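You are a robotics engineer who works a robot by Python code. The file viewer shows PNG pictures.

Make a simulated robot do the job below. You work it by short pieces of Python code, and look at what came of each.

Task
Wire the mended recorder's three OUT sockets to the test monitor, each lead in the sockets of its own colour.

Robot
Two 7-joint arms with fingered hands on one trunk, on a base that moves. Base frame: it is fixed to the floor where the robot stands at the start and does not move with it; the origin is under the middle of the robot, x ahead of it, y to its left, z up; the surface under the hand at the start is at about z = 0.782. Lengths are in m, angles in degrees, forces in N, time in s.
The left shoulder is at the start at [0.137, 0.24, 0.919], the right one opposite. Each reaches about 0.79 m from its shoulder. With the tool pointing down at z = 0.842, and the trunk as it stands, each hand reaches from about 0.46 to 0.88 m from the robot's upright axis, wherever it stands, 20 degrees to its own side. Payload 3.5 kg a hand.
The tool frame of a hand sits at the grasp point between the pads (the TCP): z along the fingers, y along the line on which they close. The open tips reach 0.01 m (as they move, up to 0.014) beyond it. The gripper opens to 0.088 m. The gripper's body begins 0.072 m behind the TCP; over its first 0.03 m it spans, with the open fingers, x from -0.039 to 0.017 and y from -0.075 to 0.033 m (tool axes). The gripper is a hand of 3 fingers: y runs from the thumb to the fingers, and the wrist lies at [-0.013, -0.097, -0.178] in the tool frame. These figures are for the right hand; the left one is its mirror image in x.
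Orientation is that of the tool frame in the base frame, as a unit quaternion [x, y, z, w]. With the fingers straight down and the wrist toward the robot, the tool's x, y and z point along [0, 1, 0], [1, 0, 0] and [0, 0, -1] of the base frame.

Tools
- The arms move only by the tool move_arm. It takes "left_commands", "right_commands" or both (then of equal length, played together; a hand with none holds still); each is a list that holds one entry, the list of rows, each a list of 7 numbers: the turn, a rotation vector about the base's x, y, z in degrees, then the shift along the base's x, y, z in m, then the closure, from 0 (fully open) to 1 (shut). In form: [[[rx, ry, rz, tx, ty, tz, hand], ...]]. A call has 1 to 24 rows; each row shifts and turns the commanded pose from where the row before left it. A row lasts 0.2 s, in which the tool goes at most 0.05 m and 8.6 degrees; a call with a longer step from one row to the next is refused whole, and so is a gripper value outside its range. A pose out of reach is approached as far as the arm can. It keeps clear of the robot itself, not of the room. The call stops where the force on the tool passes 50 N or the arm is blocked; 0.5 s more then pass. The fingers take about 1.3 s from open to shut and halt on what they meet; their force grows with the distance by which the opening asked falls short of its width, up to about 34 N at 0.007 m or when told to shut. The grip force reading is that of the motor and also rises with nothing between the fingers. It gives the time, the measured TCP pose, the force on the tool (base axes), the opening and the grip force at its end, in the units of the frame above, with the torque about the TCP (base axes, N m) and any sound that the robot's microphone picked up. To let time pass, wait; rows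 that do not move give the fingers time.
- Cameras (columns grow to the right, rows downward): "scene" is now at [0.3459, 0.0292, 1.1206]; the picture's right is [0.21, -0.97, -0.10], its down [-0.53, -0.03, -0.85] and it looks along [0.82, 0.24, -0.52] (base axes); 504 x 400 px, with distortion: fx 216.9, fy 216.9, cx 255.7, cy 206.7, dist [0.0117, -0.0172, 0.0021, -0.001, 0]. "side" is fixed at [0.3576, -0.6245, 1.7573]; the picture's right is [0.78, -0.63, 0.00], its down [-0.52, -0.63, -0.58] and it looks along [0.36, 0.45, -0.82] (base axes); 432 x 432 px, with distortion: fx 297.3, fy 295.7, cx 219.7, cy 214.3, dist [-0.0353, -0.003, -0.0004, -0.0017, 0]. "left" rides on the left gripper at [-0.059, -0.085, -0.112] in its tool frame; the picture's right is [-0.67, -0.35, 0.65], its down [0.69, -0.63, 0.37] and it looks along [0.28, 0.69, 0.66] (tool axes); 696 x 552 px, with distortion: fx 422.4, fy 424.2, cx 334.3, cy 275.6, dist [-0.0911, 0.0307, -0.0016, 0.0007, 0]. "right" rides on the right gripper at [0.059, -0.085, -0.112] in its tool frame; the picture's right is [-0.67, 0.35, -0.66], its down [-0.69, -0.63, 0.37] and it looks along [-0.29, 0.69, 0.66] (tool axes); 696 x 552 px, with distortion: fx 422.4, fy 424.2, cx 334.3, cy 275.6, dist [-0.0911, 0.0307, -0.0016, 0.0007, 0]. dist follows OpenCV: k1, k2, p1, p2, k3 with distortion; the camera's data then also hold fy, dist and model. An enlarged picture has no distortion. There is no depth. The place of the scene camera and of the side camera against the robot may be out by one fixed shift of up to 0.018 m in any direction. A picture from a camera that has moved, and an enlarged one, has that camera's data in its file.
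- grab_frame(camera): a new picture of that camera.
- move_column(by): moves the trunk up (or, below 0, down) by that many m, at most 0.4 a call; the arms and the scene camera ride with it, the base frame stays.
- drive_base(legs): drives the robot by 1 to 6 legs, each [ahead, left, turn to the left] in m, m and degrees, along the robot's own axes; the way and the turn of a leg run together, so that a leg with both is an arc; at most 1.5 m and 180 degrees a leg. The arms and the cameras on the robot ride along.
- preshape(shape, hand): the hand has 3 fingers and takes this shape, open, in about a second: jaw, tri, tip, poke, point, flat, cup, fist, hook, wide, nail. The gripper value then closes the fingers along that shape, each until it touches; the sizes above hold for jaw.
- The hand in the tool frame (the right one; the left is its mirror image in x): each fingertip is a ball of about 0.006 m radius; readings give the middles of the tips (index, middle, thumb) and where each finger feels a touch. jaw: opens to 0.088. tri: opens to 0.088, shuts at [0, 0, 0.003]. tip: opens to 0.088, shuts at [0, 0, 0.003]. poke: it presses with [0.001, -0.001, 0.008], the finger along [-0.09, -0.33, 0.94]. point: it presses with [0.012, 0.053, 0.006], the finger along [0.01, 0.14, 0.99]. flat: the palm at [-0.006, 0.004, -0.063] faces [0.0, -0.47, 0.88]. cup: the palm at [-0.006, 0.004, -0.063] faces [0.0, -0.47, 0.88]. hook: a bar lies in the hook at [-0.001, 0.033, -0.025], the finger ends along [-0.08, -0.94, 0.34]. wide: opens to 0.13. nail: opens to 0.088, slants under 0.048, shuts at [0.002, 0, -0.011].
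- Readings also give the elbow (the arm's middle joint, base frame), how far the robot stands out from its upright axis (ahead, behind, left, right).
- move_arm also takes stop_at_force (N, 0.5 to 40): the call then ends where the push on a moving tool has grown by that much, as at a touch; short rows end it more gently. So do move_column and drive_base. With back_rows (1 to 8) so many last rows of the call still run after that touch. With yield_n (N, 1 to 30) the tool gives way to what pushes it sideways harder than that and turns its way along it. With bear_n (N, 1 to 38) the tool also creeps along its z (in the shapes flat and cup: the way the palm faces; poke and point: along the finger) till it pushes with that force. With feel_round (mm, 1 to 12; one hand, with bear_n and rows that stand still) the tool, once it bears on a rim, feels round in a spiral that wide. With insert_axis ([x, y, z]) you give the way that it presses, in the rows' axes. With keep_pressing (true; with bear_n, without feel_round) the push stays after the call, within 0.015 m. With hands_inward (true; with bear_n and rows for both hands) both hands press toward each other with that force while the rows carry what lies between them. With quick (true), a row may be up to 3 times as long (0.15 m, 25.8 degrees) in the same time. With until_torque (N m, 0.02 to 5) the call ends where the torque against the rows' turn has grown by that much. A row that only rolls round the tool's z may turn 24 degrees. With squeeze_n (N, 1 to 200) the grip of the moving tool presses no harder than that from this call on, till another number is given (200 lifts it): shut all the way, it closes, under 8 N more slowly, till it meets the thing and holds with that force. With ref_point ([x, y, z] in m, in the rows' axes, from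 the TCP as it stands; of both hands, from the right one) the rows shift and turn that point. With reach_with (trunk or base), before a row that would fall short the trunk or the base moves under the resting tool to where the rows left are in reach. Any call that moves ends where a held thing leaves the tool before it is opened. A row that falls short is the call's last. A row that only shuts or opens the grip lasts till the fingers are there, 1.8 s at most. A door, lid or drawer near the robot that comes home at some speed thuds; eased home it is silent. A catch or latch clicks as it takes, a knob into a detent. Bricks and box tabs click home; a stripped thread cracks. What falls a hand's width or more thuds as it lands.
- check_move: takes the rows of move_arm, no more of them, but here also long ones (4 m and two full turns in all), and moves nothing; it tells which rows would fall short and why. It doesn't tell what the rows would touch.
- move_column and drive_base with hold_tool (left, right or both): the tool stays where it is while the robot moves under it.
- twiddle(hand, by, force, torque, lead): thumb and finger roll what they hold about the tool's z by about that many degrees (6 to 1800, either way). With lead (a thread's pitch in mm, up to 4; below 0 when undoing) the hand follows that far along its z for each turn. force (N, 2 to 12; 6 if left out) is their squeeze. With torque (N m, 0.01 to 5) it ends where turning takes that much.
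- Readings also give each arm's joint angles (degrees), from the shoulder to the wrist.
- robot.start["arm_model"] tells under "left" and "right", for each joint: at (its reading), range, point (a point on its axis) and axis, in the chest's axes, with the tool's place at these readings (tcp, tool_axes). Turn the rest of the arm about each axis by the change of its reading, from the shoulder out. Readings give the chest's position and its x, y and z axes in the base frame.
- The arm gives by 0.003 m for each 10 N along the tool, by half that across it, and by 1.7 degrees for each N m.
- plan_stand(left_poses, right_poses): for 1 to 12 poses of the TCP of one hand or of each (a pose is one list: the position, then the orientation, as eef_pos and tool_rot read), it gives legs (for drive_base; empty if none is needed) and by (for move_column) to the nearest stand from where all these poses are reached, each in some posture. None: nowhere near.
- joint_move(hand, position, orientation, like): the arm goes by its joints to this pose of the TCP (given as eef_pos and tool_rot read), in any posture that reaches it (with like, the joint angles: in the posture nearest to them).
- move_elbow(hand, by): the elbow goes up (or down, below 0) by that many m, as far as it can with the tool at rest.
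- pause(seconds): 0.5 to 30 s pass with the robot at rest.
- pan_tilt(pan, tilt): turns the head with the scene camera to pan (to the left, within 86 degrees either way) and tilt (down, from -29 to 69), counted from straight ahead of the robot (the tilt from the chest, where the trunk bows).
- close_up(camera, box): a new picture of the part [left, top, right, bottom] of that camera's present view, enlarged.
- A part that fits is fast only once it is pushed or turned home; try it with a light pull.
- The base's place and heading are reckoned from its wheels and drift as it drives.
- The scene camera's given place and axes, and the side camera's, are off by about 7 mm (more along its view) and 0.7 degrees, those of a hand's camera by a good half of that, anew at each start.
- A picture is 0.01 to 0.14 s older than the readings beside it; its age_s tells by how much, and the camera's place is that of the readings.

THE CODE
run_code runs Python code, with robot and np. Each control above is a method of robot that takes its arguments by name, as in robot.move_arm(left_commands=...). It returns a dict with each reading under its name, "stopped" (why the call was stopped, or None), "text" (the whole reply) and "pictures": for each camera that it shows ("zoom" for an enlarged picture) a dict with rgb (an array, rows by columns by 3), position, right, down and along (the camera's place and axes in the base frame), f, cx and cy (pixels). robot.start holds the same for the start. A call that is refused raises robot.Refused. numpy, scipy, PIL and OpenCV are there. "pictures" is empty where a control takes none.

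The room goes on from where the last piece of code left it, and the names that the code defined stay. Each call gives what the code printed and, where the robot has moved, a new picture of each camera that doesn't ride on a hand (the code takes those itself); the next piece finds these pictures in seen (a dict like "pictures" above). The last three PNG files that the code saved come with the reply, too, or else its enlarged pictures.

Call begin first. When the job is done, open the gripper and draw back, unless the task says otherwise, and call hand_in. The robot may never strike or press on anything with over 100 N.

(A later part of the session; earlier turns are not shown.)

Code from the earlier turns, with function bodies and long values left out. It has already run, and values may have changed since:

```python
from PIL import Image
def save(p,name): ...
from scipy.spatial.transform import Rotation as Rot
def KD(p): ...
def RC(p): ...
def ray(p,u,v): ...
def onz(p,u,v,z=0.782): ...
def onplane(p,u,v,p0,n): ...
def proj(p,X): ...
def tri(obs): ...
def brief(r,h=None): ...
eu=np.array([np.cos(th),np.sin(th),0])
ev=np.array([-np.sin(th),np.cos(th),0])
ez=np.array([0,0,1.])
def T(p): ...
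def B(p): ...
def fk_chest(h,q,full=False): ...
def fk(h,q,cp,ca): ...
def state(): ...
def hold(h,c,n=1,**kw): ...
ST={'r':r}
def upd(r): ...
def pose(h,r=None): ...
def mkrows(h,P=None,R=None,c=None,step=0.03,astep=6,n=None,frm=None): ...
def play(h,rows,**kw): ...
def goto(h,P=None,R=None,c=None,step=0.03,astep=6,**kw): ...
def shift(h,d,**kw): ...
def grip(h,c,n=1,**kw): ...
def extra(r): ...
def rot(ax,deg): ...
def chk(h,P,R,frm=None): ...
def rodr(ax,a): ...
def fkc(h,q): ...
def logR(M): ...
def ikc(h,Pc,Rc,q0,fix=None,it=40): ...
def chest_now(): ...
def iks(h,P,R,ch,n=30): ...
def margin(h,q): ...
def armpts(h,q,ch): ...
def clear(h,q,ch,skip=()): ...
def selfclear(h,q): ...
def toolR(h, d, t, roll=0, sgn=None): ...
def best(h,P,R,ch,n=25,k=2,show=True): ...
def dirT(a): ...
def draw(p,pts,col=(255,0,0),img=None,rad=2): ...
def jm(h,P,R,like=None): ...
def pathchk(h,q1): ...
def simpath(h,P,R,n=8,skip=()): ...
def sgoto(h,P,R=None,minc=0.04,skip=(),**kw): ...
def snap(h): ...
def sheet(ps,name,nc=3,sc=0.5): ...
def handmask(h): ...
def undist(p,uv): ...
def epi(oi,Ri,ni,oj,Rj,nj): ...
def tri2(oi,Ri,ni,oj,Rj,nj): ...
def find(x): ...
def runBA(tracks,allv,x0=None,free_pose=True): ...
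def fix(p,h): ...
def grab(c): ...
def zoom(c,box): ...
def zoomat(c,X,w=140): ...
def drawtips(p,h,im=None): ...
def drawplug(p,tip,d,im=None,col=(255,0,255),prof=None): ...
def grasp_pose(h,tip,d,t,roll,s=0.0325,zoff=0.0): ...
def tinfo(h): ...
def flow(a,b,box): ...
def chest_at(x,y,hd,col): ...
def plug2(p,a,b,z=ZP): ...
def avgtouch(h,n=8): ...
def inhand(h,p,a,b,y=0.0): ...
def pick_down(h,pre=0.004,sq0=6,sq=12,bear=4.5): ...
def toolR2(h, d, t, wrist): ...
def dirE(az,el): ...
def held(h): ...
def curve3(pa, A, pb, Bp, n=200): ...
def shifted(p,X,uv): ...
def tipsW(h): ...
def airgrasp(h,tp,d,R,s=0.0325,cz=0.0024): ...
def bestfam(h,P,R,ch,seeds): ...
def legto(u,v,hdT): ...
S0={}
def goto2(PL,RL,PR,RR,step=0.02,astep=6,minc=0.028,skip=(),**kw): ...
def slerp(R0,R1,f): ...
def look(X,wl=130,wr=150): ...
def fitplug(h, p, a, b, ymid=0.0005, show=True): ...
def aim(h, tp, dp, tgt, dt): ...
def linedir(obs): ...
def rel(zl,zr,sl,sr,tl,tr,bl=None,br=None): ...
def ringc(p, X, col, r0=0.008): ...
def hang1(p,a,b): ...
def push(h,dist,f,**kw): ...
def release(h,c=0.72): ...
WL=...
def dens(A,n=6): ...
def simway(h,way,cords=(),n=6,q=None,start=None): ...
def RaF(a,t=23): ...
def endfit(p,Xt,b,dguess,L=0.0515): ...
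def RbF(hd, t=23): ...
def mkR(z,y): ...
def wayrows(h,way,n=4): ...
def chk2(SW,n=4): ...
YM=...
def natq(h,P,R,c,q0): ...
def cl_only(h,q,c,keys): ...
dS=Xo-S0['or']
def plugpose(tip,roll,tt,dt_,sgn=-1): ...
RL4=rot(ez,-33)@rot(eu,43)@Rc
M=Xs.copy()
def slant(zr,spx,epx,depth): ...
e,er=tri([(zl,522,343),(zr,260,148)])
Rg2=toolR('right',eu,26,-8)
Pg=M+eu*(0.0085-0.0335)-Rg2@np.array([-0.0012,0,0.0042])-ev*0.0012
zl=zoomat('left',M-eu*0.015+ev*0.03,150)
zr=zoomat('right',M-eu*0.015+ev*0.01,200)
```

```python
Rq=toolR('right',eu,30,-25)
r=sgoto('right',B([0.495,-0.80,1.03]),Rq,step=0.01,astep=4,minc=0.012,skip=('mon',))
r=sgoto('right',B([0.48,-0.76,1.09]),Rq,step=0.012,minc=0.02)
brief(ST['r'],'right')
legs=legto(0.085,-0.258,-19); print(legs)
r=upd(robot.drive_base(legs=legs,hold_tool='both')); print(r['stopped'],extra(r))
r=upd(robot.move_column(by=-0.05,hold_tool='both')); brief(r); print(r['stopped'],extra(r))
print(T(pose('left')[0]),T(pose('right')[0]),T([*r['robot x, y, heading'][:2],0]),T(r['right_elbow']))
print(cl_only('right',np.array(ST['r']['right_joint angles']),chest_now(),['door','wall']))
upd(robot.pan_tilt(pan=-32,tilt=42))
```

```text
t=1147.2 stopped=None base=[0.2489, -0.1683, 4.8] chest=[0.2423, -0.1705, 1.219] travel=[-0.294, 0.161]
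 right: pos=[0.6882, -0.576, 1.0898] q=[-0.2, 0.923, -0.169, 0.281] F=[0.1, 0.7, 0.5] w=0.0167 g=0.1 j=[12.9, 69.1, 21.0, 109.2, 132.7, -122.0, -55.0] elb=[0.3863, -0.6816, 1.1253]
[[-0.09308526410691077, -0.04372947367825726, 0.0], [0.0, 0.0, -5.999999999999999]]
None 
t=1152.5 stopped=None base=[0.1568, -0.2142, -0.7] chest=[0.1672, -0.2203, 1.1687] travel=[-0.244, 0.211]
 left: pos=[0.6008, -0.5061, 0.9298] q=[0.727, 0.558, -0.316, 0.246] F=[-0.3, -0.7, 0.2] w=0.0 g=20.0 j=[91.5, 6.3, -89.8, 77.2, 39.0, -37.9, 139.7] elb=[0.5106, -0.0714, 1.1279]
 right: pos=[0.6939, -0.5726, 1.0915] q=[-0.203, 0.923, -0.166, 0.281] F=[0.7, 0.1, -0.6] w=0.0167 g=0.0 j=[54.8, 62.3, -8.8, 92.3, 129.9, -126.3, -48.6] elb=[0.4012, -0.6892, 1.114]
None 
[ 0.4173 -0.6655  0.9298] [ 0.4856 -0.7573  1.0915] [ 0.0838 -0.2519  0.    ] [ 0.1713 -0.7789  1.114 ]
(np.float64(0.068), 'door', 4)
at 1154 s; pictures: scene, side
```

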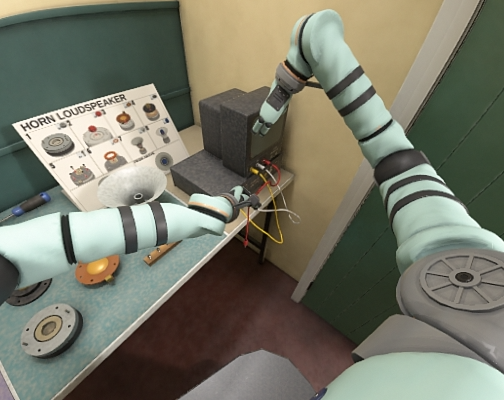

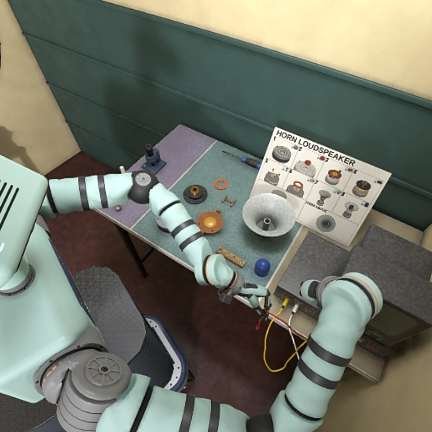

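```python
r=sgoto('left',B([0.41,-0.668,1.015]),RL4,step=0.004,stop_at_force=2); print(T(pose('left')[0]))
upd(robot.pause(seconds=2))
X=B([0.43,-0.64,0.81]); zl=zoomat('left',X,160); zd=zoomat('side',X,90); zs=zoomat('scene',B([0.43,-0.70,0.86]),130)
save(zl,'a.png'); sheet([zd,zs],'b.png',2,1.2); save(grab('left'),'c.png')
```

```text
[ 0.4104 -0.6681  1.0143]
at 1162 s; pictures: scene, side, a.png, b.png, c.png
```

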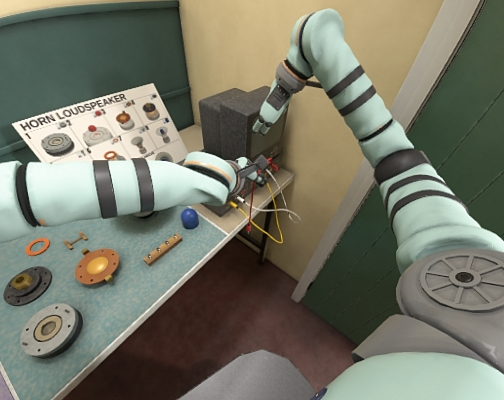

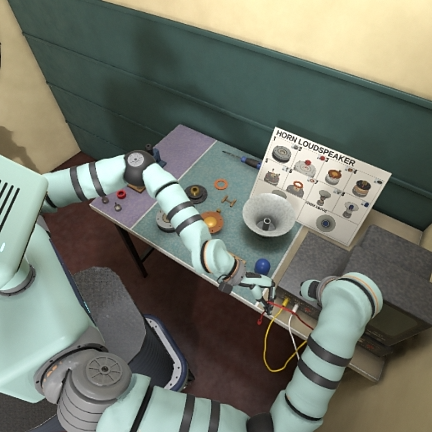

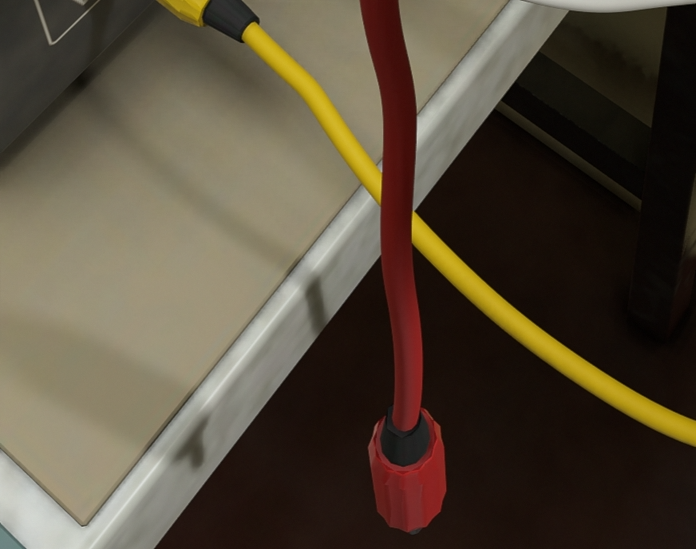

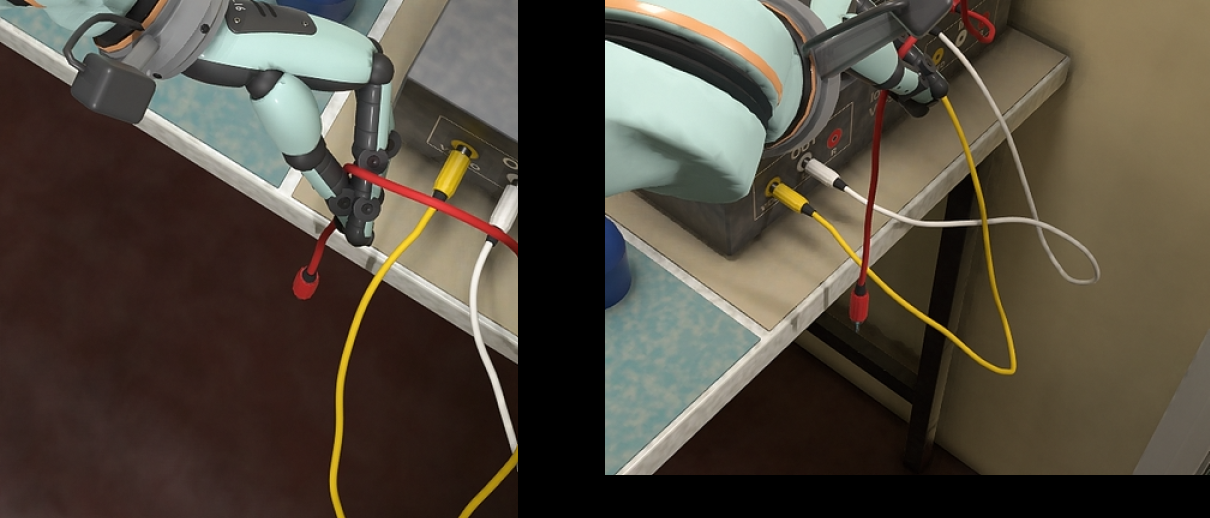

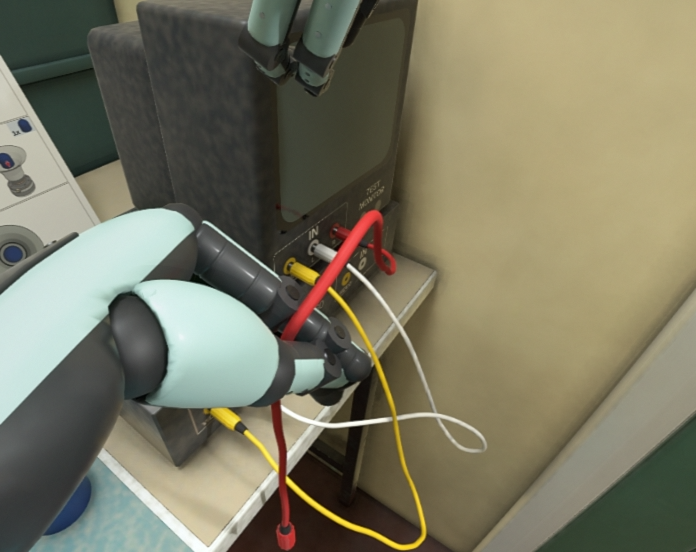

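```python
zs2=shifted(zs,[S0['or']],[[192,115]]); zd2=shifted(zd,[S0['oy']],[[387,125]])
e,er=tri([(zl,405,420),(zs2,213,238),(zd2,259,227)]); print(T(e),er)
tp=e-ez*0.052; Rb=RbF(-75,13); Pa=airgrasp('right',tp,-ez,Rb,s=0.032,cz=0.003); print(T(Pa))
R0=pose('right')[1]; Rs=toolR('right',eu,40,-10)
RS=np.array([[0.41,-0.66,1.04],[0.40,-0.72,1.03],[0.40,-0.78,0.98],[0.41,-0.84,0.92],[0.45,-0.87,0.895],[0.51,-0.874,0.9]]); RBs=np.array([T(e)-[0,0,0.052],T(e),[0.425,-0.645,1.0]])
way=[(B([0.37,-0.75,1.08]),Rq),(B([0.315,-0.71,0.97]),Rs),(B([0.325,-0.66,0.88]),slerp(Rs,Rb,0.4)),(Pa-Rb[:,2]*0.07-eu*0.04,Rb),(Pa-Rb[:,2]*0.06,Rb)]
simway('right',way,[dens(WL)+T(dS),dens(YM)+T(dS),dens(RS),dens(RBs)]); print(robot.check_move(right_commands=[wayrows('right',way,4)])['text'].split('\n')[0][:400])
```

```text
shift [-5.6236 -3.325 ]
shift [15.1339 12.3335]
[ 0.4281 -0.6568  0.8515] [0.0025, 0.0012, 0.0014]
[ 0.4273 -0.6537  0.831 ]
   [ 0.37 -0.75  1.08] (np.float64(0.051), 'door', 4) margin 25 [  28.   74.   11.  113.  139. -121.  -47.] cords [0.207 0.188 0.033 0.098]
   [ 0.315 -0.71   0.97 ] (np.float64(0.057), 'door', 4) margin 20 [   2.   46.   30.  124.  133. -119.  -62.] cords [0.177 0.172 0.037 0.091]
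   [ 0.325 -0.66   0.88 ] (np.float64(0.1), 'door', 9) margin 2 [  -8.   -8.   29.  142.   77. -106.  -88.] cords [0.149 0.101 0.093 0.082]
   no ik [ 0.3696 -0.5878  0.8468]
right hand would fall short: row 15 (row 15: the arm would meet the robot's body; short by 0.008 m and 5.0 degrees; another posture of the arm reaches the last pose; with reach_with the robot looks for a place from which the rows are in reach)
at 1162 s; pictures: scene, side
```

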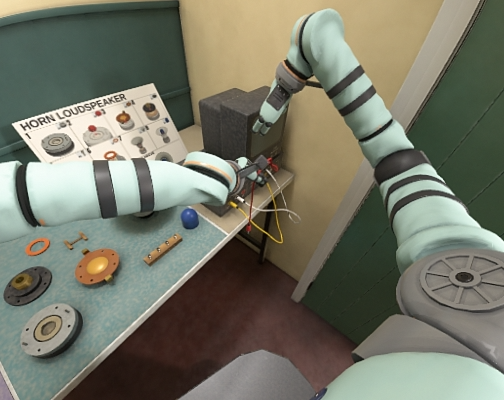

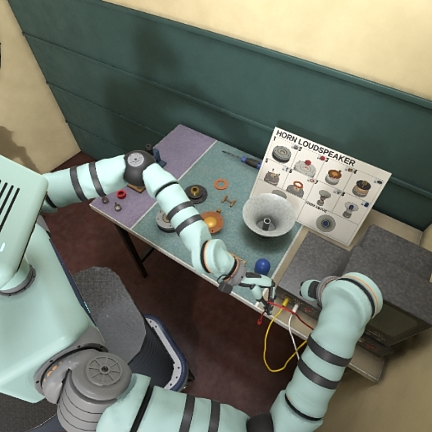

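```python
RO2=toolR('right',eu,18,-8,sgn=1); O=S0['or']
CORDS=[dens(WL)+T(dS),dens(YM)+T(dS),dens(RS),dens(RBs)]
for hd in (-25,-40,-55):
    Rb=RbF(hd,13); Pa=airgrasp('right',tp,-ez,Rb,s=0.032,cz=0.003)
    way=[(B([0.36,-0.75,1.07]),Rs),(B([0.33,-0.70,0.93]),Rs),(Pa-Rb[:,2]*0.07,Rb),(Pa,Rb),(B([0.45,-0.70,0.90]),slerp(Rb,RO2,0.55)),(O+B([-0.045,0.01,0.04]),RO2)]
    print(hd); simway('right',way,CORDS); print(robot.check_move(right_commands=[wayrows('right',way,4)])['text'].split('\n')[0][:400])
```

```text
-25
   [ 0.36 -0.75  1.07] (np.float64(0.04), 'door', 9) margin 20 [  18.   64.   25.  110.  144. -118.  -57.] cords [0.207 0.188 0.031 0.097]
   [ 0.33 -0.7   0.93] (np.float64(0.048), 'door', 9) margin 21 [   2.   40.   26.  123.  125. -118.  -66.] cords [0.144 0.132 0.039 0.085]
   [ 0.363 -0.627  0.847] (np.float64(0.108), 'door', 9) margin 0 [  -8.  -23.   36.  125.   96.  -94. -132.] cords [0.135 0.074 0.094 0.066]
   [ 0.425 -0.655  0.831] (np.float64(0.084), 'table', 13) margin 1 [   4.  -18.   38.  113.   90.  -89. -134.] cords [0.079 0.014 0.145 0.018]
   no ik [ 0.45 -0.7   0.9 ]
right hand would fall short: row 19, 24 (row 19: the arm would meet the robot's body; short by 0.011 m and 11.0 degrees; the last pose is in reach with the trunk moved by 0.05 m; with reach_with the robot looks for a place from which the rows are in reach)
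-40
   [ 0.36 -0.75  1.07] (np.float64(0.04), 'door', 9) margin 20 [  18.   64.   25.  110.  144. -118.  -57.] cords [0.207 0.188 0.031 0.097]
   [ 0.33 -0.7   0.93] (np.float64(0.048), 'door', 9) margin 21 [   2.   40.   26.  123.  125. -118.  -66.] cords [0.144 0.132 0.039 0.085]
   [ 0.373 -0.611  0.847] (np.float64(0.118), 'door', 9) margin 0 [ -22.  -23.   15.  128.   75.  -58. -140.] cords [0.14  0.084 0.094 0.061]
   [ 0.426 -0.655  0.831] (np.float64(0.074), 'table', 13) margin 1 [  -7.  -17.   21.  117.   73.  -56. -137.] cords [0.086 0.019 0.155 0.018]
   no ik [ 0.45 -0.7   0.9 ]
right hand would fall short: row 18, 23, 24 (row 18: the arm would meet the robot's body; short by 0.006 m and 6.0 degrees; the last pose is in reach with the trunk moved by 0.05 m; with reach_with the robot looks for a place from which the rows are in reach)
-55
   [ 0.36 -0.75  1.07] (np.float64(0.04), 'door', 9) margin 20 [  18.   64.   25.  110.  144. -118.  -57.] cords [0.207 0.188 0.031 0.097]
   [ 0.33 -0.7   0.93] (np.float64(0.048), 'door', 9) margin 21 [   2.   40.   26.  123.  125. -118.  -66.] cords [0.144 0.132 0.039 0.085]
   [ 0.387 -0.598  0.847] (np.float64(0.103), 'table', 13) margin 0 [ -26.  -23.   -2.  127.   45.  -28. -132.] cords [0.142 0.089 0.093 0.055]
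   [ 0.426 -0.654  0.831] (np.float64(0.062), 'low', 13) margin 0 [ -11.  -18.   10.  118.   46.  -32. -127.] cords [0.092 0.025 0.157 0.018]
   no ik [ 0.45 -0.7   0.9 ]
right hand would fall short: row 23, 24 (row 23: the arm would meet the robot's body; short by 0.006 m and 4.0 degrees; the last pose is in reach with the trunk moved by 0.05 m; with reach_with the robot looks for a place from which the rows are in reach)
at 1162 s; pictures: scene, side
```

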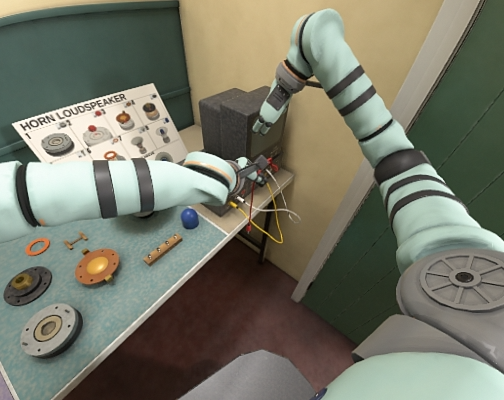

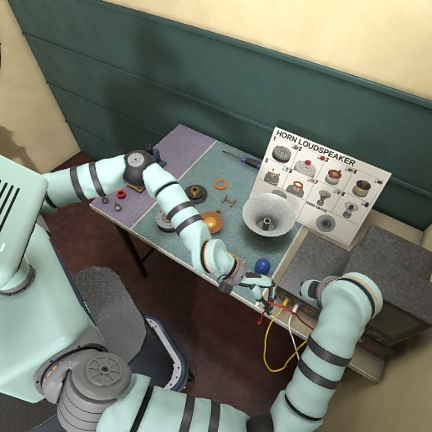

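```python
for (u,v,hdb,col) in [(0.084,-0.252,-18.5,0.244),(0.04,-0.225,-18.5,0.244),(0.05,-0.22,-10,0.24),(0.05,-0.22,-28,0.22)]:
    b=B([u,v,0]); c=chest_at(b[0],b[1],hdb+17.8,col); print('STAND',u,v,hdb,col)
    for hd in (-55,-80):
        Rb=RbF(hd,13); Pa=airgrasp('right',tp,-ez,Rb,s=0.032,cz=0.003)
        print(' hd',hd); best('right',Pa-Rb[:,2]*0.06,Rb,c,n=25,k=1)
    print(' final'); best('right',O-eu*0.03,RO2,c,n=25,k=1); best('left',pose('left')[0],RL4,c,n=20,k=1)
```

```text
STAND 0.084 -0.252 -18.5 0.244
 hd -55
    right [-12.  29. -29. 126. -40. -44.  -2.] m 18 (np.float64(0.098), 'low', 13) self 0.034 elb [-0.06 -0.6   0.9 ]
 hd -80
    right [  15.   30.  -53.  116.  -22. -105.   35.] m 28 (np.float64(0.052), 'low', 13) self 0.043 elb [ 0.08 -0.63  0.89]
 final
    right [  29.   21.   -8.   91.   14. -106.  120.] m 44 (np.float64(0.028), 'rec', 13) self 0.119 elb [ 0.17 -0.62  0.91]
    left [105.   9. -90.  81.  54. -38. 139.] m 32 (np.float64(0.149), 'mon', 13) self 0.148 elb [ 0.47 -0.23  1.21]
STAND 0.04 -0.225 -18.5 0.244
 hd -55
    right [ -9.  14. -15. 120. -22. -30. -35.] m 24 (np.float64(0.098), 'low', 13) self 0.039 elb [-0.07 -0.51  0.87]
 hd -80
    right [ 20.  30. -49. 109. -19. -99.  33.] m 35 (np.float64(0.052), 'low', 13) self 0.082 elb [ 0.06 -0.62  0.9 ]
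 final
    right [  37.   13.    4.   76.  125.   93. -129.] m 36 (np.float64(0.028), 'rec', 13) self 0.109 elb [ 0.17 -0.57  0.93]
    left [ 96.   4. -77.  64.  65. -39. 110.] m 27 (np.float64(0.149), 'mon', 13) self 0.149 elb [ 0.41 -0.21  1.15]
STAND 0.05 -0.22 -10 0.24
 hd -55
    right [-21.   5.  -2. 126.  -8. -24. -56.] m 18 (np.float64(0.098), 'low', 13) self 0.034 elb [-0.07 -0.47  0.88]
 hd -80
    right [ -0.  20. -28. 117. -37. -82.  15.] m 27 (np.float64(0.052), 'low', 13) self 0.042 elb [ 0.03 -0.55  0.87]
 final
    right [  26.   30.   -2.   89.   20. -104.  122.] m 50 (np.float64(0.028), 'rec', 13) self 0.161 elb [ 0.16 -0.63  0.92]
    left [  97.  -11.  -70.   50. -128.   39. -107.] m 12 (np.float64(0.149), 'mon', 13) self 0.114 elb [ 0.37 -0.21  1.14]
STAND 0.05 -0.22 -28 0.22
 hd -55
    right [  4.  26. -28. 122. 139.  42. 137.] m 22 (np.float64(0.098), 'low', 13) self 0.061 elb [-0.07 -0.56  0.86]
 hd -80
    right [ 21.  19. -44. 110. -27. -87.  15.] m 34 (np.float64(0.052), 'low', 13) self 0.057 elb [ 0.03 -0.56  0.85]
 final
    right [  54.   31.  -37.   73.   35. -102.  134.] m 38 (np.float64(0.028), 'rec', 13) self 0.183 elb [ 0.16 -0.66  0.97]
    left [ 97.  18. -77.  81.  59. -50. 128.] m 41 (np.float64(0.149), 'mon', 13) self 0.165 elb [ 0.48 -0.22  1.15]
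at 1162 s; pictures: none, as the robot has not moved
```

```python
legs=legto(0.04,-0.225,-20); print(legs)
r=upd(robot.drive_base(legs=legs,hold_tool='both')); print(r['stopped'],extra(r)); brief(r)
print(T(pose('left')[0]),T(pose('right')[0]),T([*r['robot x, y, heading'][:2],0]))
r=sgoto('right',B([0.36,-0.74,1.07]),Rs,step=0.012,minc=0.03)
r=sgoto('right',B([0.325,-0.68,0.95]),Rs,step=0.012,minc=0.03)
brief(ST['r'],'right'); print(T(ST['r']['right_elbow']))
Rb=RbF(-80,13); Pa=airgrasp('right',tp,-ez,Rb,s=0.032,cz=0.003)
for mid in ([0.345,-0.62,0.90],[0.36,-0.60,0.92]):
    way=[(B(mid),slerp(Rs,Rb,0.45)),(Pa-Rb[:,2]*0.08+B([-0.01,0,0.015]),Rb),(Pa,Rb),(B([0.45,-0.70,0.90]),slerp(Rb,RO2,0.55)),(O+B([-0.045,0.01,0.04]),RO2)]
    simway('right',way,CORDS); print(robot.check_move(right_commands=[wayrows('right',way,4)])['text'].split('\n')[0][:400])
```

```text
[[-0.05007990734235863, 0.011687744822076924, 0.0], [0.0, 0.0, -1.4999999999999993]]
None 
t=1164.8 stopped=None base=[0.1058, -0.2068, -2.5] chest=[0.1177, -0.2074, 1.1675] travel=[-0.243, 0.211]
 left: pos=[0.5951, -0.5103, 1.0143] q=[0.729, 0.556, -0.317, 0.242] F=[0.9, 1.1, 0.3] w=0.0 g=20.4 j=[105.7, 8.8, -91.6, 70.0, 62.8, -30.5, 125.5] elb=[0.4685, -0.0796, 1.2048]
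 right: pos=[0.6925, -0.5731, 1.0894] q=[-0.203, 0.924, -0.165, 0.279] F=[0.6, -0.2, -0.5] w=0.0167 g=0.1 j=[65.2, 54.5, -12.8, 74.8, 123.8, -128.3, -57.1] elb=[0.3836, -0.6463, 1.1252]
[ 0.4106 -0.6678  1.0143] [ 0.4842 -0.7574  1.0894] [ 0.0375 -0.2292  0.    ]
t=1170.4 stopped=None base=[0.1058, -0.2069, -2.5] chest=[0.1161, -0.2077, 1.1662] travel=[-0.243, 0.211]
 right: pos=[0.5162, -0.5446, 0.9505] q=[-0.176, 0.921, -0.027, 0.348] F=[-0.6, 0.6, 1.0] w=0.0167 g=0.0 j=[11.9, 45.0, 18.0, 117.7, 123.5, -113.9, -64.8] elb=[0.1935, -0.666, 0.9563]
[-0.0194 -0.6933  0.9563]
   [ 0.345 -0.62   0.9  ] (np.float64(0.137), 'door', 9) margin 6 [ -2.   2.  10. 138.  54. -91. -74.] cords [0.174 0.126 0.097 0.078]
   [ 0.404 -0.577  0.864] (np.float64(0.073), 'low', 13) margin 0 [ -8. -23. -13. 112. -64. -36. -25.] cords [0.169 0.112 0.139 0.069]
   [ 0.428 -0.654  0.831] (np.float64(0.038), 'low', 13) margin 1 [  3. -14.  -0. 102. -54. -32. -26.] cords [0.085 0.03  0.161 0.018]
   [ 0.45 -0.7   0.9 ] (np.float64(0.04), 'low', 13) margin 0 [ 29. -23.  18. 103. -47. -64.  27.] cords [ 0.068  0.024  0.042 -0.013]
   [ 0.497 -0.755  0.868] (np.float64(0.05), 'mon', 13) margin 0 [ 53. -19.  49.  85. -38. -72.  68.] cords [ 0.032  0.015 -0.019 -0.037]
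right hand would fall short: row 17, 18, 19, 20 (row 17: the arm would meet the other arm; short by 0.007 m and 4.0 degrees; the last pose is in reach with the trunk moved by 0.05 m; with reach_with the robot looks for a place from which the rows are in reach)
   [ 0.36 -0.6   0.92] (np.float64(0.14), 'door', 9) margin 4 [  2.   5.   4. 140.  51. -95. -64.] cords [0.178 0.144 0.096 0.076]
   [ 0.404 -0.577  0.864] (np.float64(0.073), 'low', 13) margin 0 [ -8. -23. -13. 112. -64. -36. -25.] cords [0.169 0.113 0.132 0.075]
   [ 0.428 -0.654  0.831] (np.float64(0.038), 'low', 13) margin 1 [  3. -14.  -0. 102. -54. -32. -26.] cords [0.085 0.03  0.161 0.018]
   [ 0.45 -0.7   0.9 ] (np.float64(0.04), 'low', 13) margin 0 [ 29. -23.  18. 103. -47. -64.  27.] cords [ 0.068  0.024  0.042 -0.013]
   [ 0.497 -0.755  0.868] (np.float64(0.05), 'mon', 13) margin 0 [ 53. -19.  49.  85. -38. -72.  68.] cords [ 0.032  0.015 -0.019 -0.037]
right hand would fall short: row 17, 18, 19, 20 (row 17: the arm would meet the robot's body; short by 0.005 m and 3.0 degrees; the last pose is in reach with the trunk moved by 0.05 m; with reach_with the robot looks for a place from which the rows are in reach)
at 1171 s; pictures: scene, side
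```

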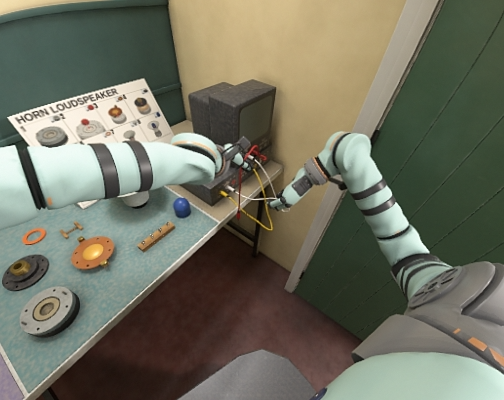

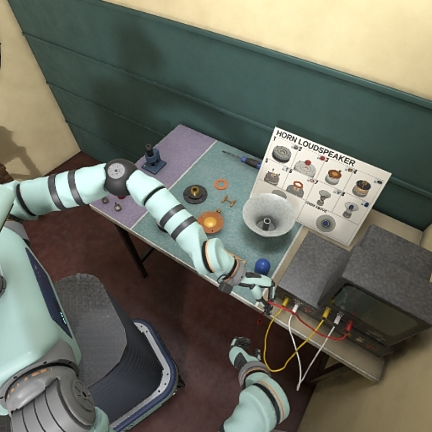

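```python
r=sgoto('right',B([0.345,-0.635,0.905]),slerp(Rs,Rb,0.3),step=0.012,astep=5,minc=0.03); brief(ST['r'],'right')
r=upd(robot.move_elbow(hand='right',by=0.09)); brief(r,'right'); print(T(r['right_elbow']),cl_only('right',np.array(r['right_joint angles']),chest_now(),['door']))
way=[(B([0.37,-0.595,0.885]),slerp(Rs,Rb,0.65)),(Pa-Rb[:,2]*0.08+B([-0.005,0,0.01]),Rb),(Pa,Rb)]
simway('right',way,CORDS); print(robot.check_move(right_commands=[wayrows('right',way,6)])['text'].split('\n')[0][:400])
```

```text
t=1172.3 stopped=None base=[0.1058, -0.2069, -2.5] chest=[0.1159, -0.2077, 1.166] travel=[-0.243, 0.211]
 right: pos=[0.5239, -0.5001, 0.9045] q=[0.006, 0.895, -0.124, 0.429] F=[1.0, 0.3, -0.5] w=0.0167 g=0.1 j=[3.1, 16.0, 15.0, 133.7, 77.9, -101.4, -67.7] elb=[0.1475, -0.5363, 0.8748]
t=1173.4 stopped=None base=[0.1058, -0.2068, -2.5] chest=[0.1167, -0.2083, 1.1661] travel=[-0.243, 0.211]
 right: pos=[0.5244, -0.5, 0.9034] q=[0.007, 0.895, -0.125, 0.429] F=[-0.8, 1.0, 1.0] w=0.0167 g=0.0 j=[-0.6, 48.0, -0.6, 133.4, 70.0, -68.7, -56.8] elb=[0.1358, -0.6726, 0.9596]
[-0.0763 -0.6819  0.9596] (np.float64(0.167), 'door', 4)
   [ 0.37  -0.595  0.885] (np.float64(0.133), 'low', 13) margin 7 [ -4.  15. -15. 134.   9. -67. -44.] cords [0.172 0.119 0.118 0.071]
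   [ 0.409 -0.577  0.859] (np.float64(0.066), 'low', 13) margin 10 [ -3. -13. -19. 110. -59. -48. -15.] cords [0.167 0.111 0.157 0.074]
   [ 0.428 -0.654  0.831] (np.float64(0.038), 'low', 13) margin 11 [  4.  -5.  -8. 103. -51. -43. -15.] cords [0.085 0.03  0.161 0.018]
every row is in reach
at 1174 s; pictures: scene, side
```

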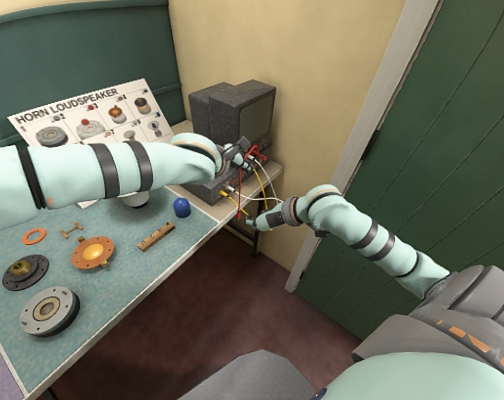

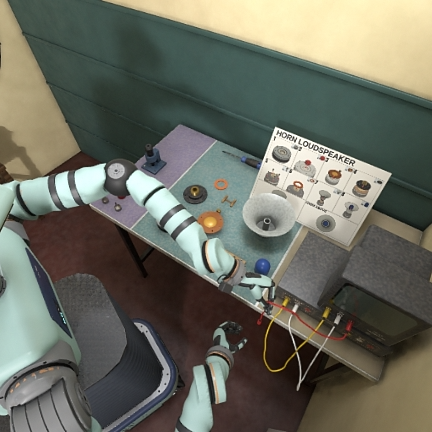

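```python
r=sgoto('right',*way[0],step=0.012,astep=5,minc=0.03)
r=upd(robot.move_elbow(hand='right',by=0.04)); brief(r,'right')
r=sgoto('right',*way[1],c=0.6,step=0.012,astep=5,minc=0.03); brief(ST['r'],'right')
upd(robot.pause(seconds=1))
z1=zoomat('right',tp+ez*0.026,240); save(z1,'a.png'); zl=zoomat('left',tp+ez*0.03,130); save(zl,'b.png')
zd=zoomat('side',tp+ez*0.03,72); Image.fromarray(drawtips(zd,'right')).save('c.png'); print(proj(zd,tipsW('right')))
```

```text
t=1176.7 stopped=None base=[0.1058, -0.2068, -2.5] chest=[0.1158, -0.2076, 1.1675] travel=[-0.243, 0.211]
 right: pos=[0.5337, -0.451, 0.8853] q=[0.209, 0.808, -0.232, 0.5] F=[0.8, 0.3, 0.5] w=0.0167 g=0.1 j=[3.2, 35.5, -27.6, 135.2, 5.4, -72.5, -16.0] elb=[0.1489, -0.6124, 0.909]
t=1178.3 stopped=None base=[0.1058, -0.2069, -2.5] chest=[0.1156, -0.2076, 1.1669] travel=[-0.243, 0.211]
 right: pos=[0.5653, -0.4254, 0.8598] q=[0.405, 0.67, -0.319, 0.534] F=[0.4, 0.5, 1.0] w=0.0347 g=0.1 j=[7.7, 11.3, -34.9, 111.5, -39.6, -78.8, 8.9] elb=[0.171, -0.4902, 0.865]
[[ 91.078  113.9995]
 [ 95.683  106.2826]
 [ 56.4369 195.3429]]
at 1179 s; pictures: scene, side, a.png, b.png, c.png
```

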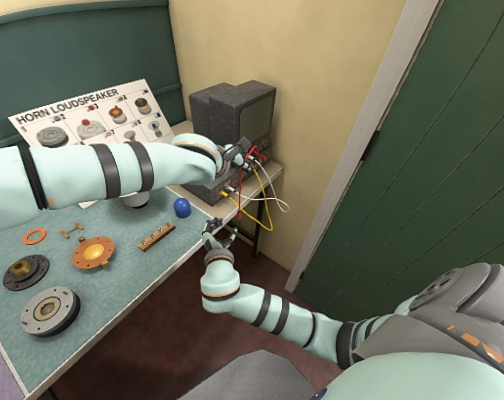

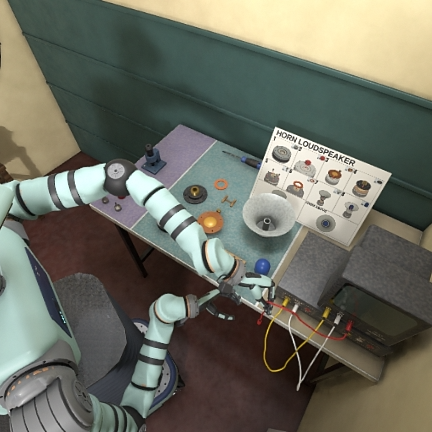

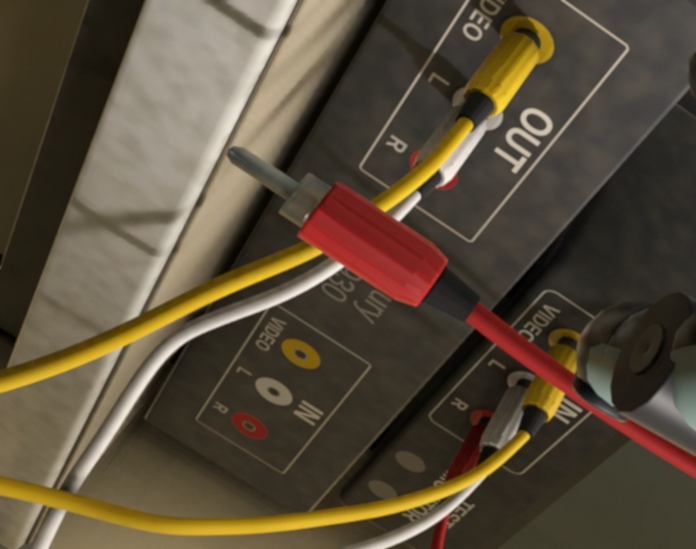

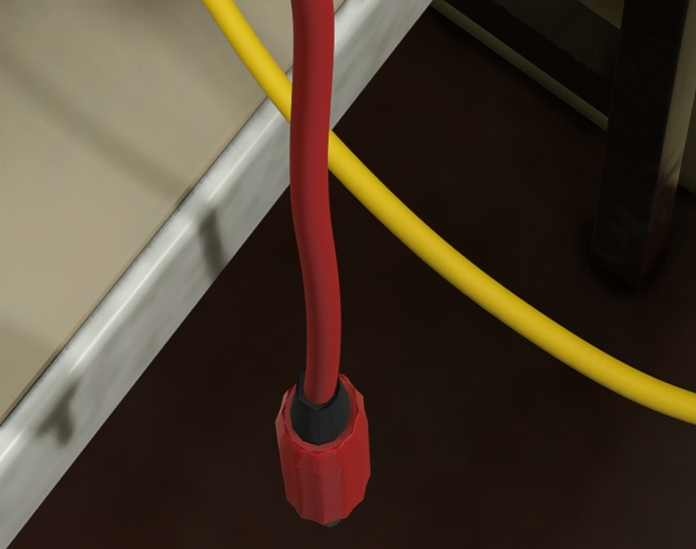

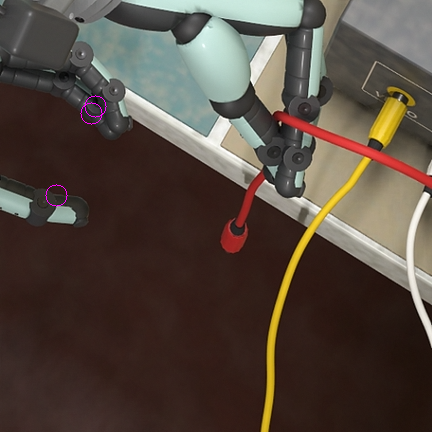

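```python
e,er=tri([(z1,474,314),(zl,320,391)]); t_,er2=tri([(z1,231,153),(zl,333,521)]); print(T(e),er,T(t_),er2,np.linalg.norm(e-t_))
dp=(t_-e)/np.linalg.norm(t_-e); print(T(dp))
tp=(t_+e)/2+dp*0.026
ax=np.cross(-ez,dp); Rb2=Rot.from_rotvec(ax).as_matrix()@RbF(-80,13)
Pa=airgrasp('right',tp,dp,Rb2,s=0.032,cz=0.003)
r=sgoto('right',Pa-Rb2[:,2]*0.03,Rb2,step=0.01,astep=3,minc=0.02); upd(robot.pause(seconds=0.5))
z2=zoomat('right',tp+ez*0.026,200); zl=zoomat('left',tp+ez*0.03,130)
sheet([drawplug(z2,tp,dp),drawtips(zl,'right')],'a.png',2,1.0); print(proj(zl,tipsW('right')))
```

```text
[ 0.4321 -0.6553  0.848 ] [0.0001, 0.0001] [ 0.4324 -0.6556  0.7945] [0.0003, 0.0003] 0.05352500132750233
[ 0.0061 -0.0048 -1.    ]
[[ 61.4766 569.6809]
 [ 58.3046 518.1866]
 [384.0233 782.4627]]
at 1181 s; pictures: scene, side, a.png
```

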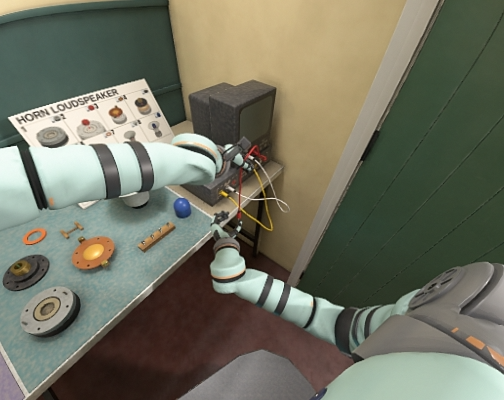

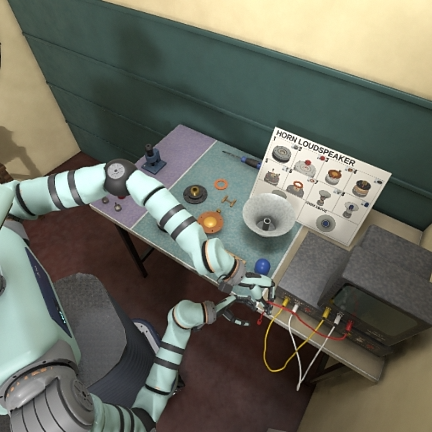

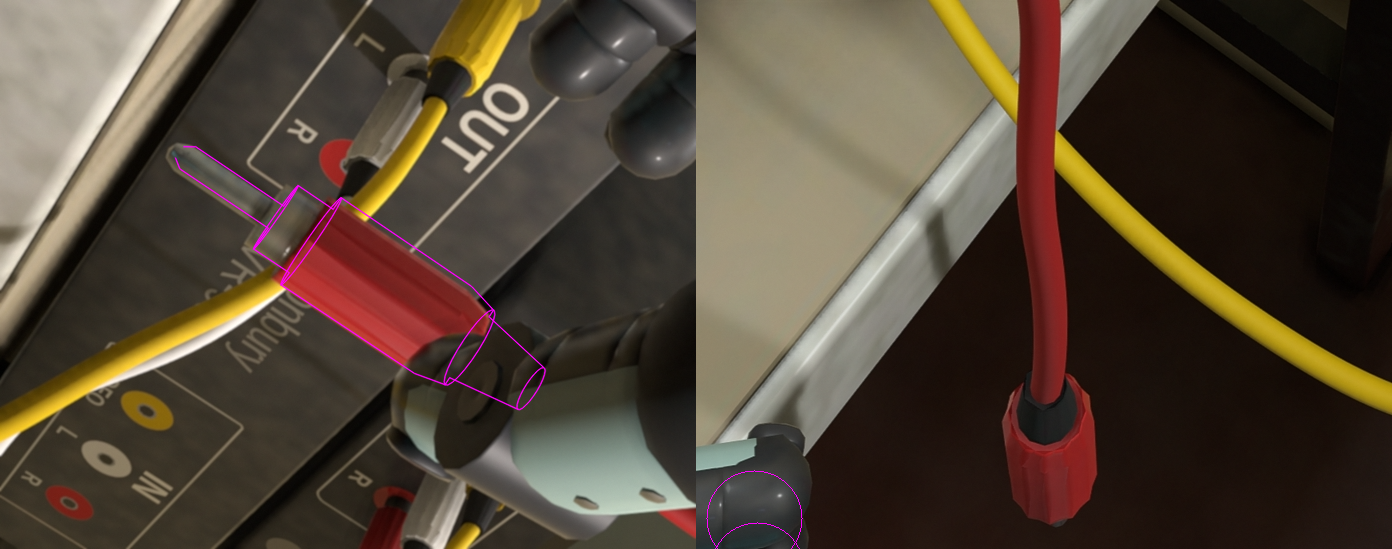

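```python
print(Pa, T(Pa), pose('right'))
print(tp, T(tp), dp)
```

```text
[ 0.6104 -0.4891  0.8267] [ 0.4316 -0.6523  0.8267] (array([ 0.5985, -0.4628,  0.8337]), array([[-0.0951,  0.8886,  0.4488],
       [ 0.1977,  0.4587, -0.8663],
       [-0.9756,  0.0063, -0.2193]]))
[ 0.6121 -0.492   0.7953] [ 0.4324 -0.6556  0.7953] [ 0.0073 -0.0027 -1.    ]
at 1181 s; pictures: none, as the robot has not moved
```

```python
X=tp-dp*0.028
zl=zoomat('left',X,200); zr=zoomat('right',X,260)
im=drawplug(zr,tp,dp); im=drawtips(zr,'right',im); 
il=drawplug(zl,tp,dp); il=drawtips(zl,'right',il)
sheet([il,im],'a.png',2,1.0) if False else None
from PIL import Image
Image.fromarray(il).save('a.png'); Image.fromarray(im).save('b.png')
g=grab('scene'); save(g,'c.png')
print(brief(ST['r']) if False else '')
```

```text
at 1181 s; pictures: a.png, b.png, c.png
```

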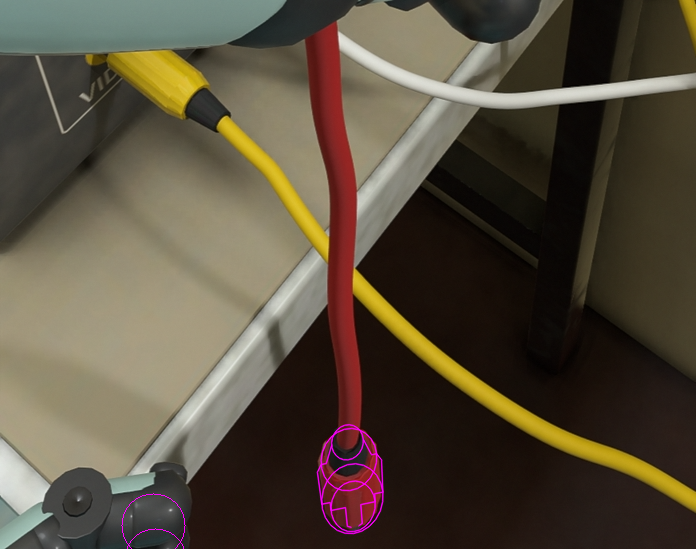

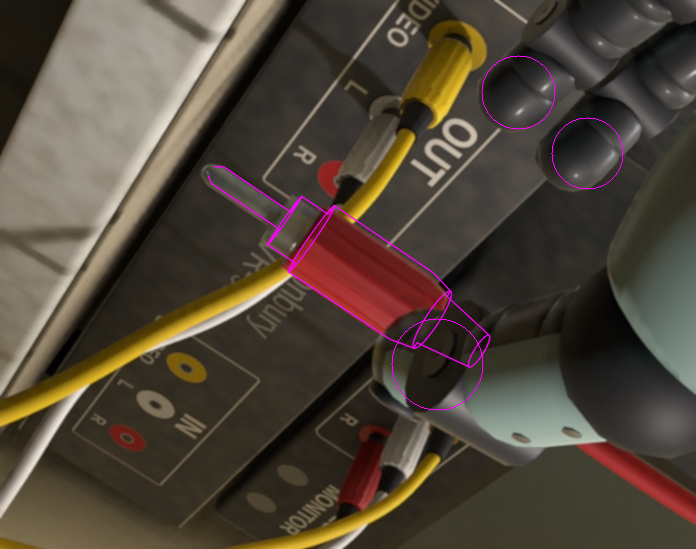

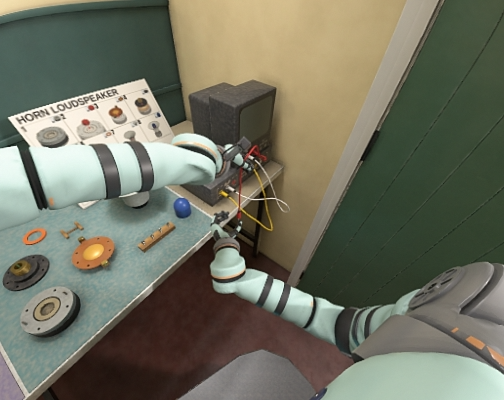

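```python
r=shift('right',Pa-pose('right')[0],step=0.008,stop_at_force=3)
print(r['stopped'])
grip('right',0.72,n=2)
tinfo('right')
P,R=pose('right'); print(T(P),T(Pa))
zl=zoomat('left',X,130); zr=zoomat('right',X,260)
im=drawplug(zr,tp,dp); im=drawtips(zr,'right',im); 
il=drawplug(zl,tp,dp); il=drawtips(zl,'right',il)
Image.fromarray(il).save('a.png'); Image.fromarray(im).save('b.png')
```

```text
None
  w 0.0236 g 0.0 tips [[0.005, 0.0188, 0.0035], [-0.0085, 0.0186, 0.0032], [-0.0006, -0.0206, 0.0026]] touch None F [-0.07, 0.04, -0.05] | right joints allow a turn about the tool's z of: [100.0, -260.0]
[ 0.4315 -0.652   0.826 ] [ 0.4316 -0.6523  0.8267]
at 1185 s; pictures: scene, side, a.png, b.png
```

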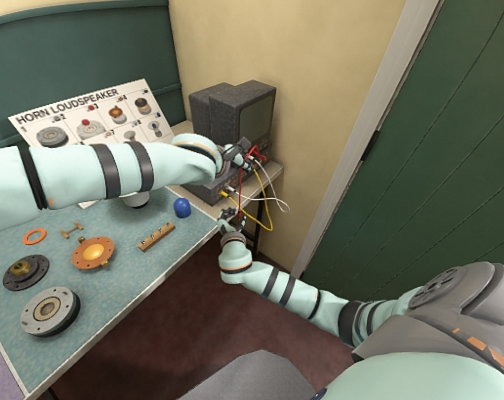

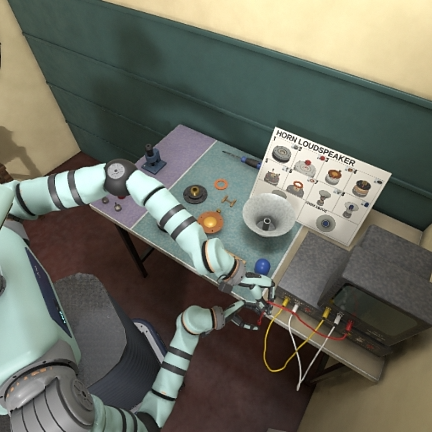

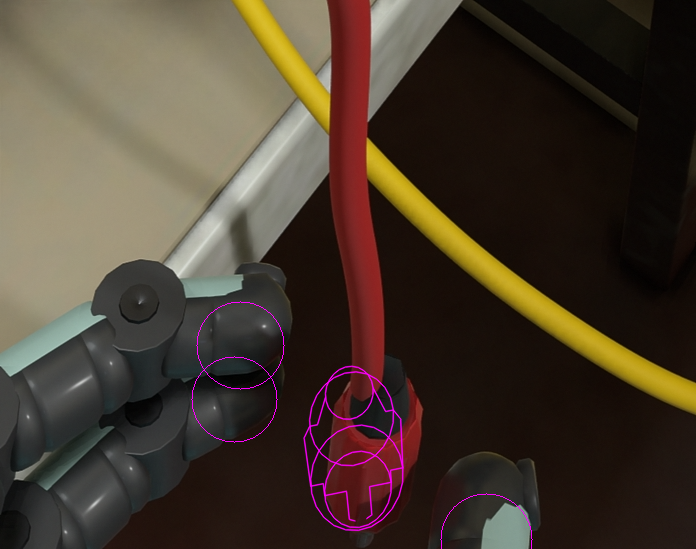

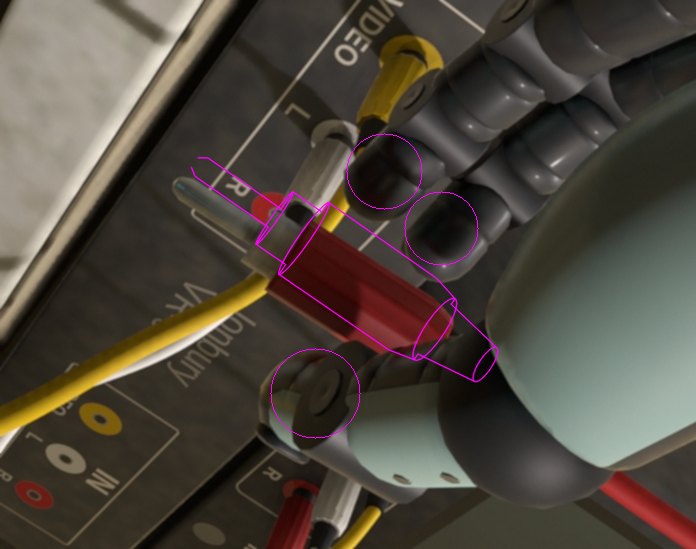

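```python
upd(robot.pause(seconds=2))
zl=zoomat('left',X,110); zr=zoomat('right',X,260)
Image.fromarray(zl['rgb']).save('a.png'); 
im=drawplug(zr,tp,dp); im=drawtips(zr,'right',im); Image.fromarray(im).save('b.png')
zs=zoomat('scene',X,70); save(zs,'c.png')
```

```text
at 1188 s; pictures: scene, side, a.png, b.png, c.png
```

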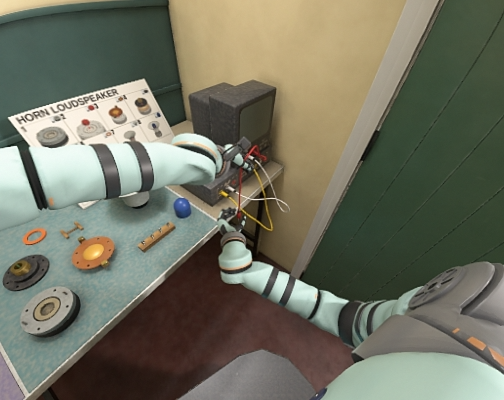

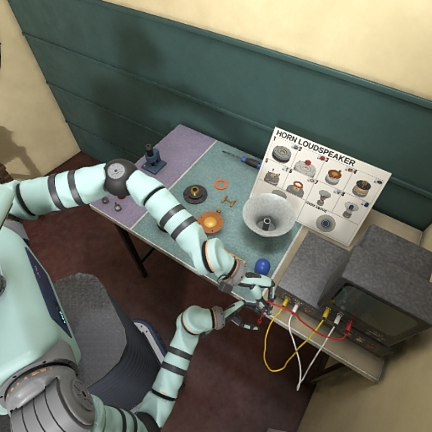

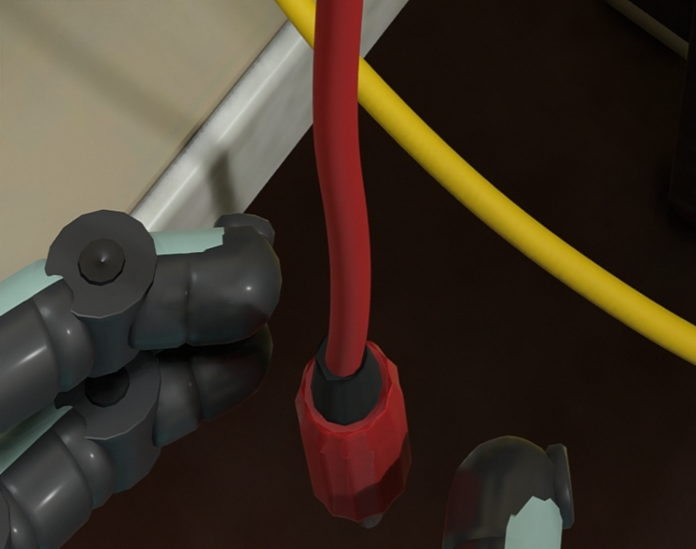

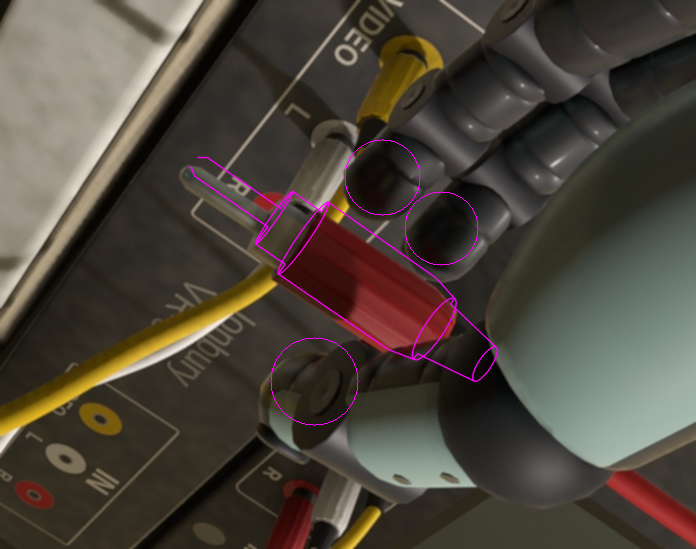

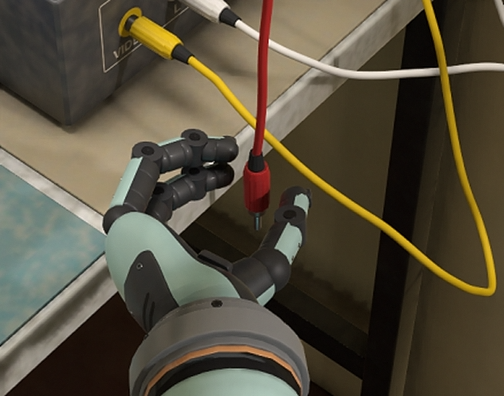

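```python
Xt,e=tri([(zl,372,523),(zr,183,177)]); print(T(Xt),e)
d=endfit(zl,Xt,(345,366),-ez); print(T(d))
P,R=pose('right')
for s in (0,0.019,0.032,0.043): print(s, np.round(R.T@(Xt-d*s-P)*1000,1))
print(np.round(R.T@d,3))
for s in (0,0.019,0.032,0.043): print(s, np.round(R.T@(tp-dp*s-P)*1000,1))
```

```text
[ 0.4304 -0.6562  0.7953] [0.0008, 0.0008]
[-0.044  -0.0189 -0.9989]
0 [29.2 -2.  10.6]
0.019 [10.7 -1.   6.3]
0.032 [-1.9 -0.3  3.3]
0.043 [-12.6   0.2   0.7]
[ 0.972 -0.053  0.23 ]
0 [29.3  0.1 10.3]
0.019 [10.8  0.1  6.1]
0.032 [-1.9  0.1  3.1]
0.043 [-12.6   0.1   0.7]
at 1188 s; pictures: none, as the robot has not moved
```

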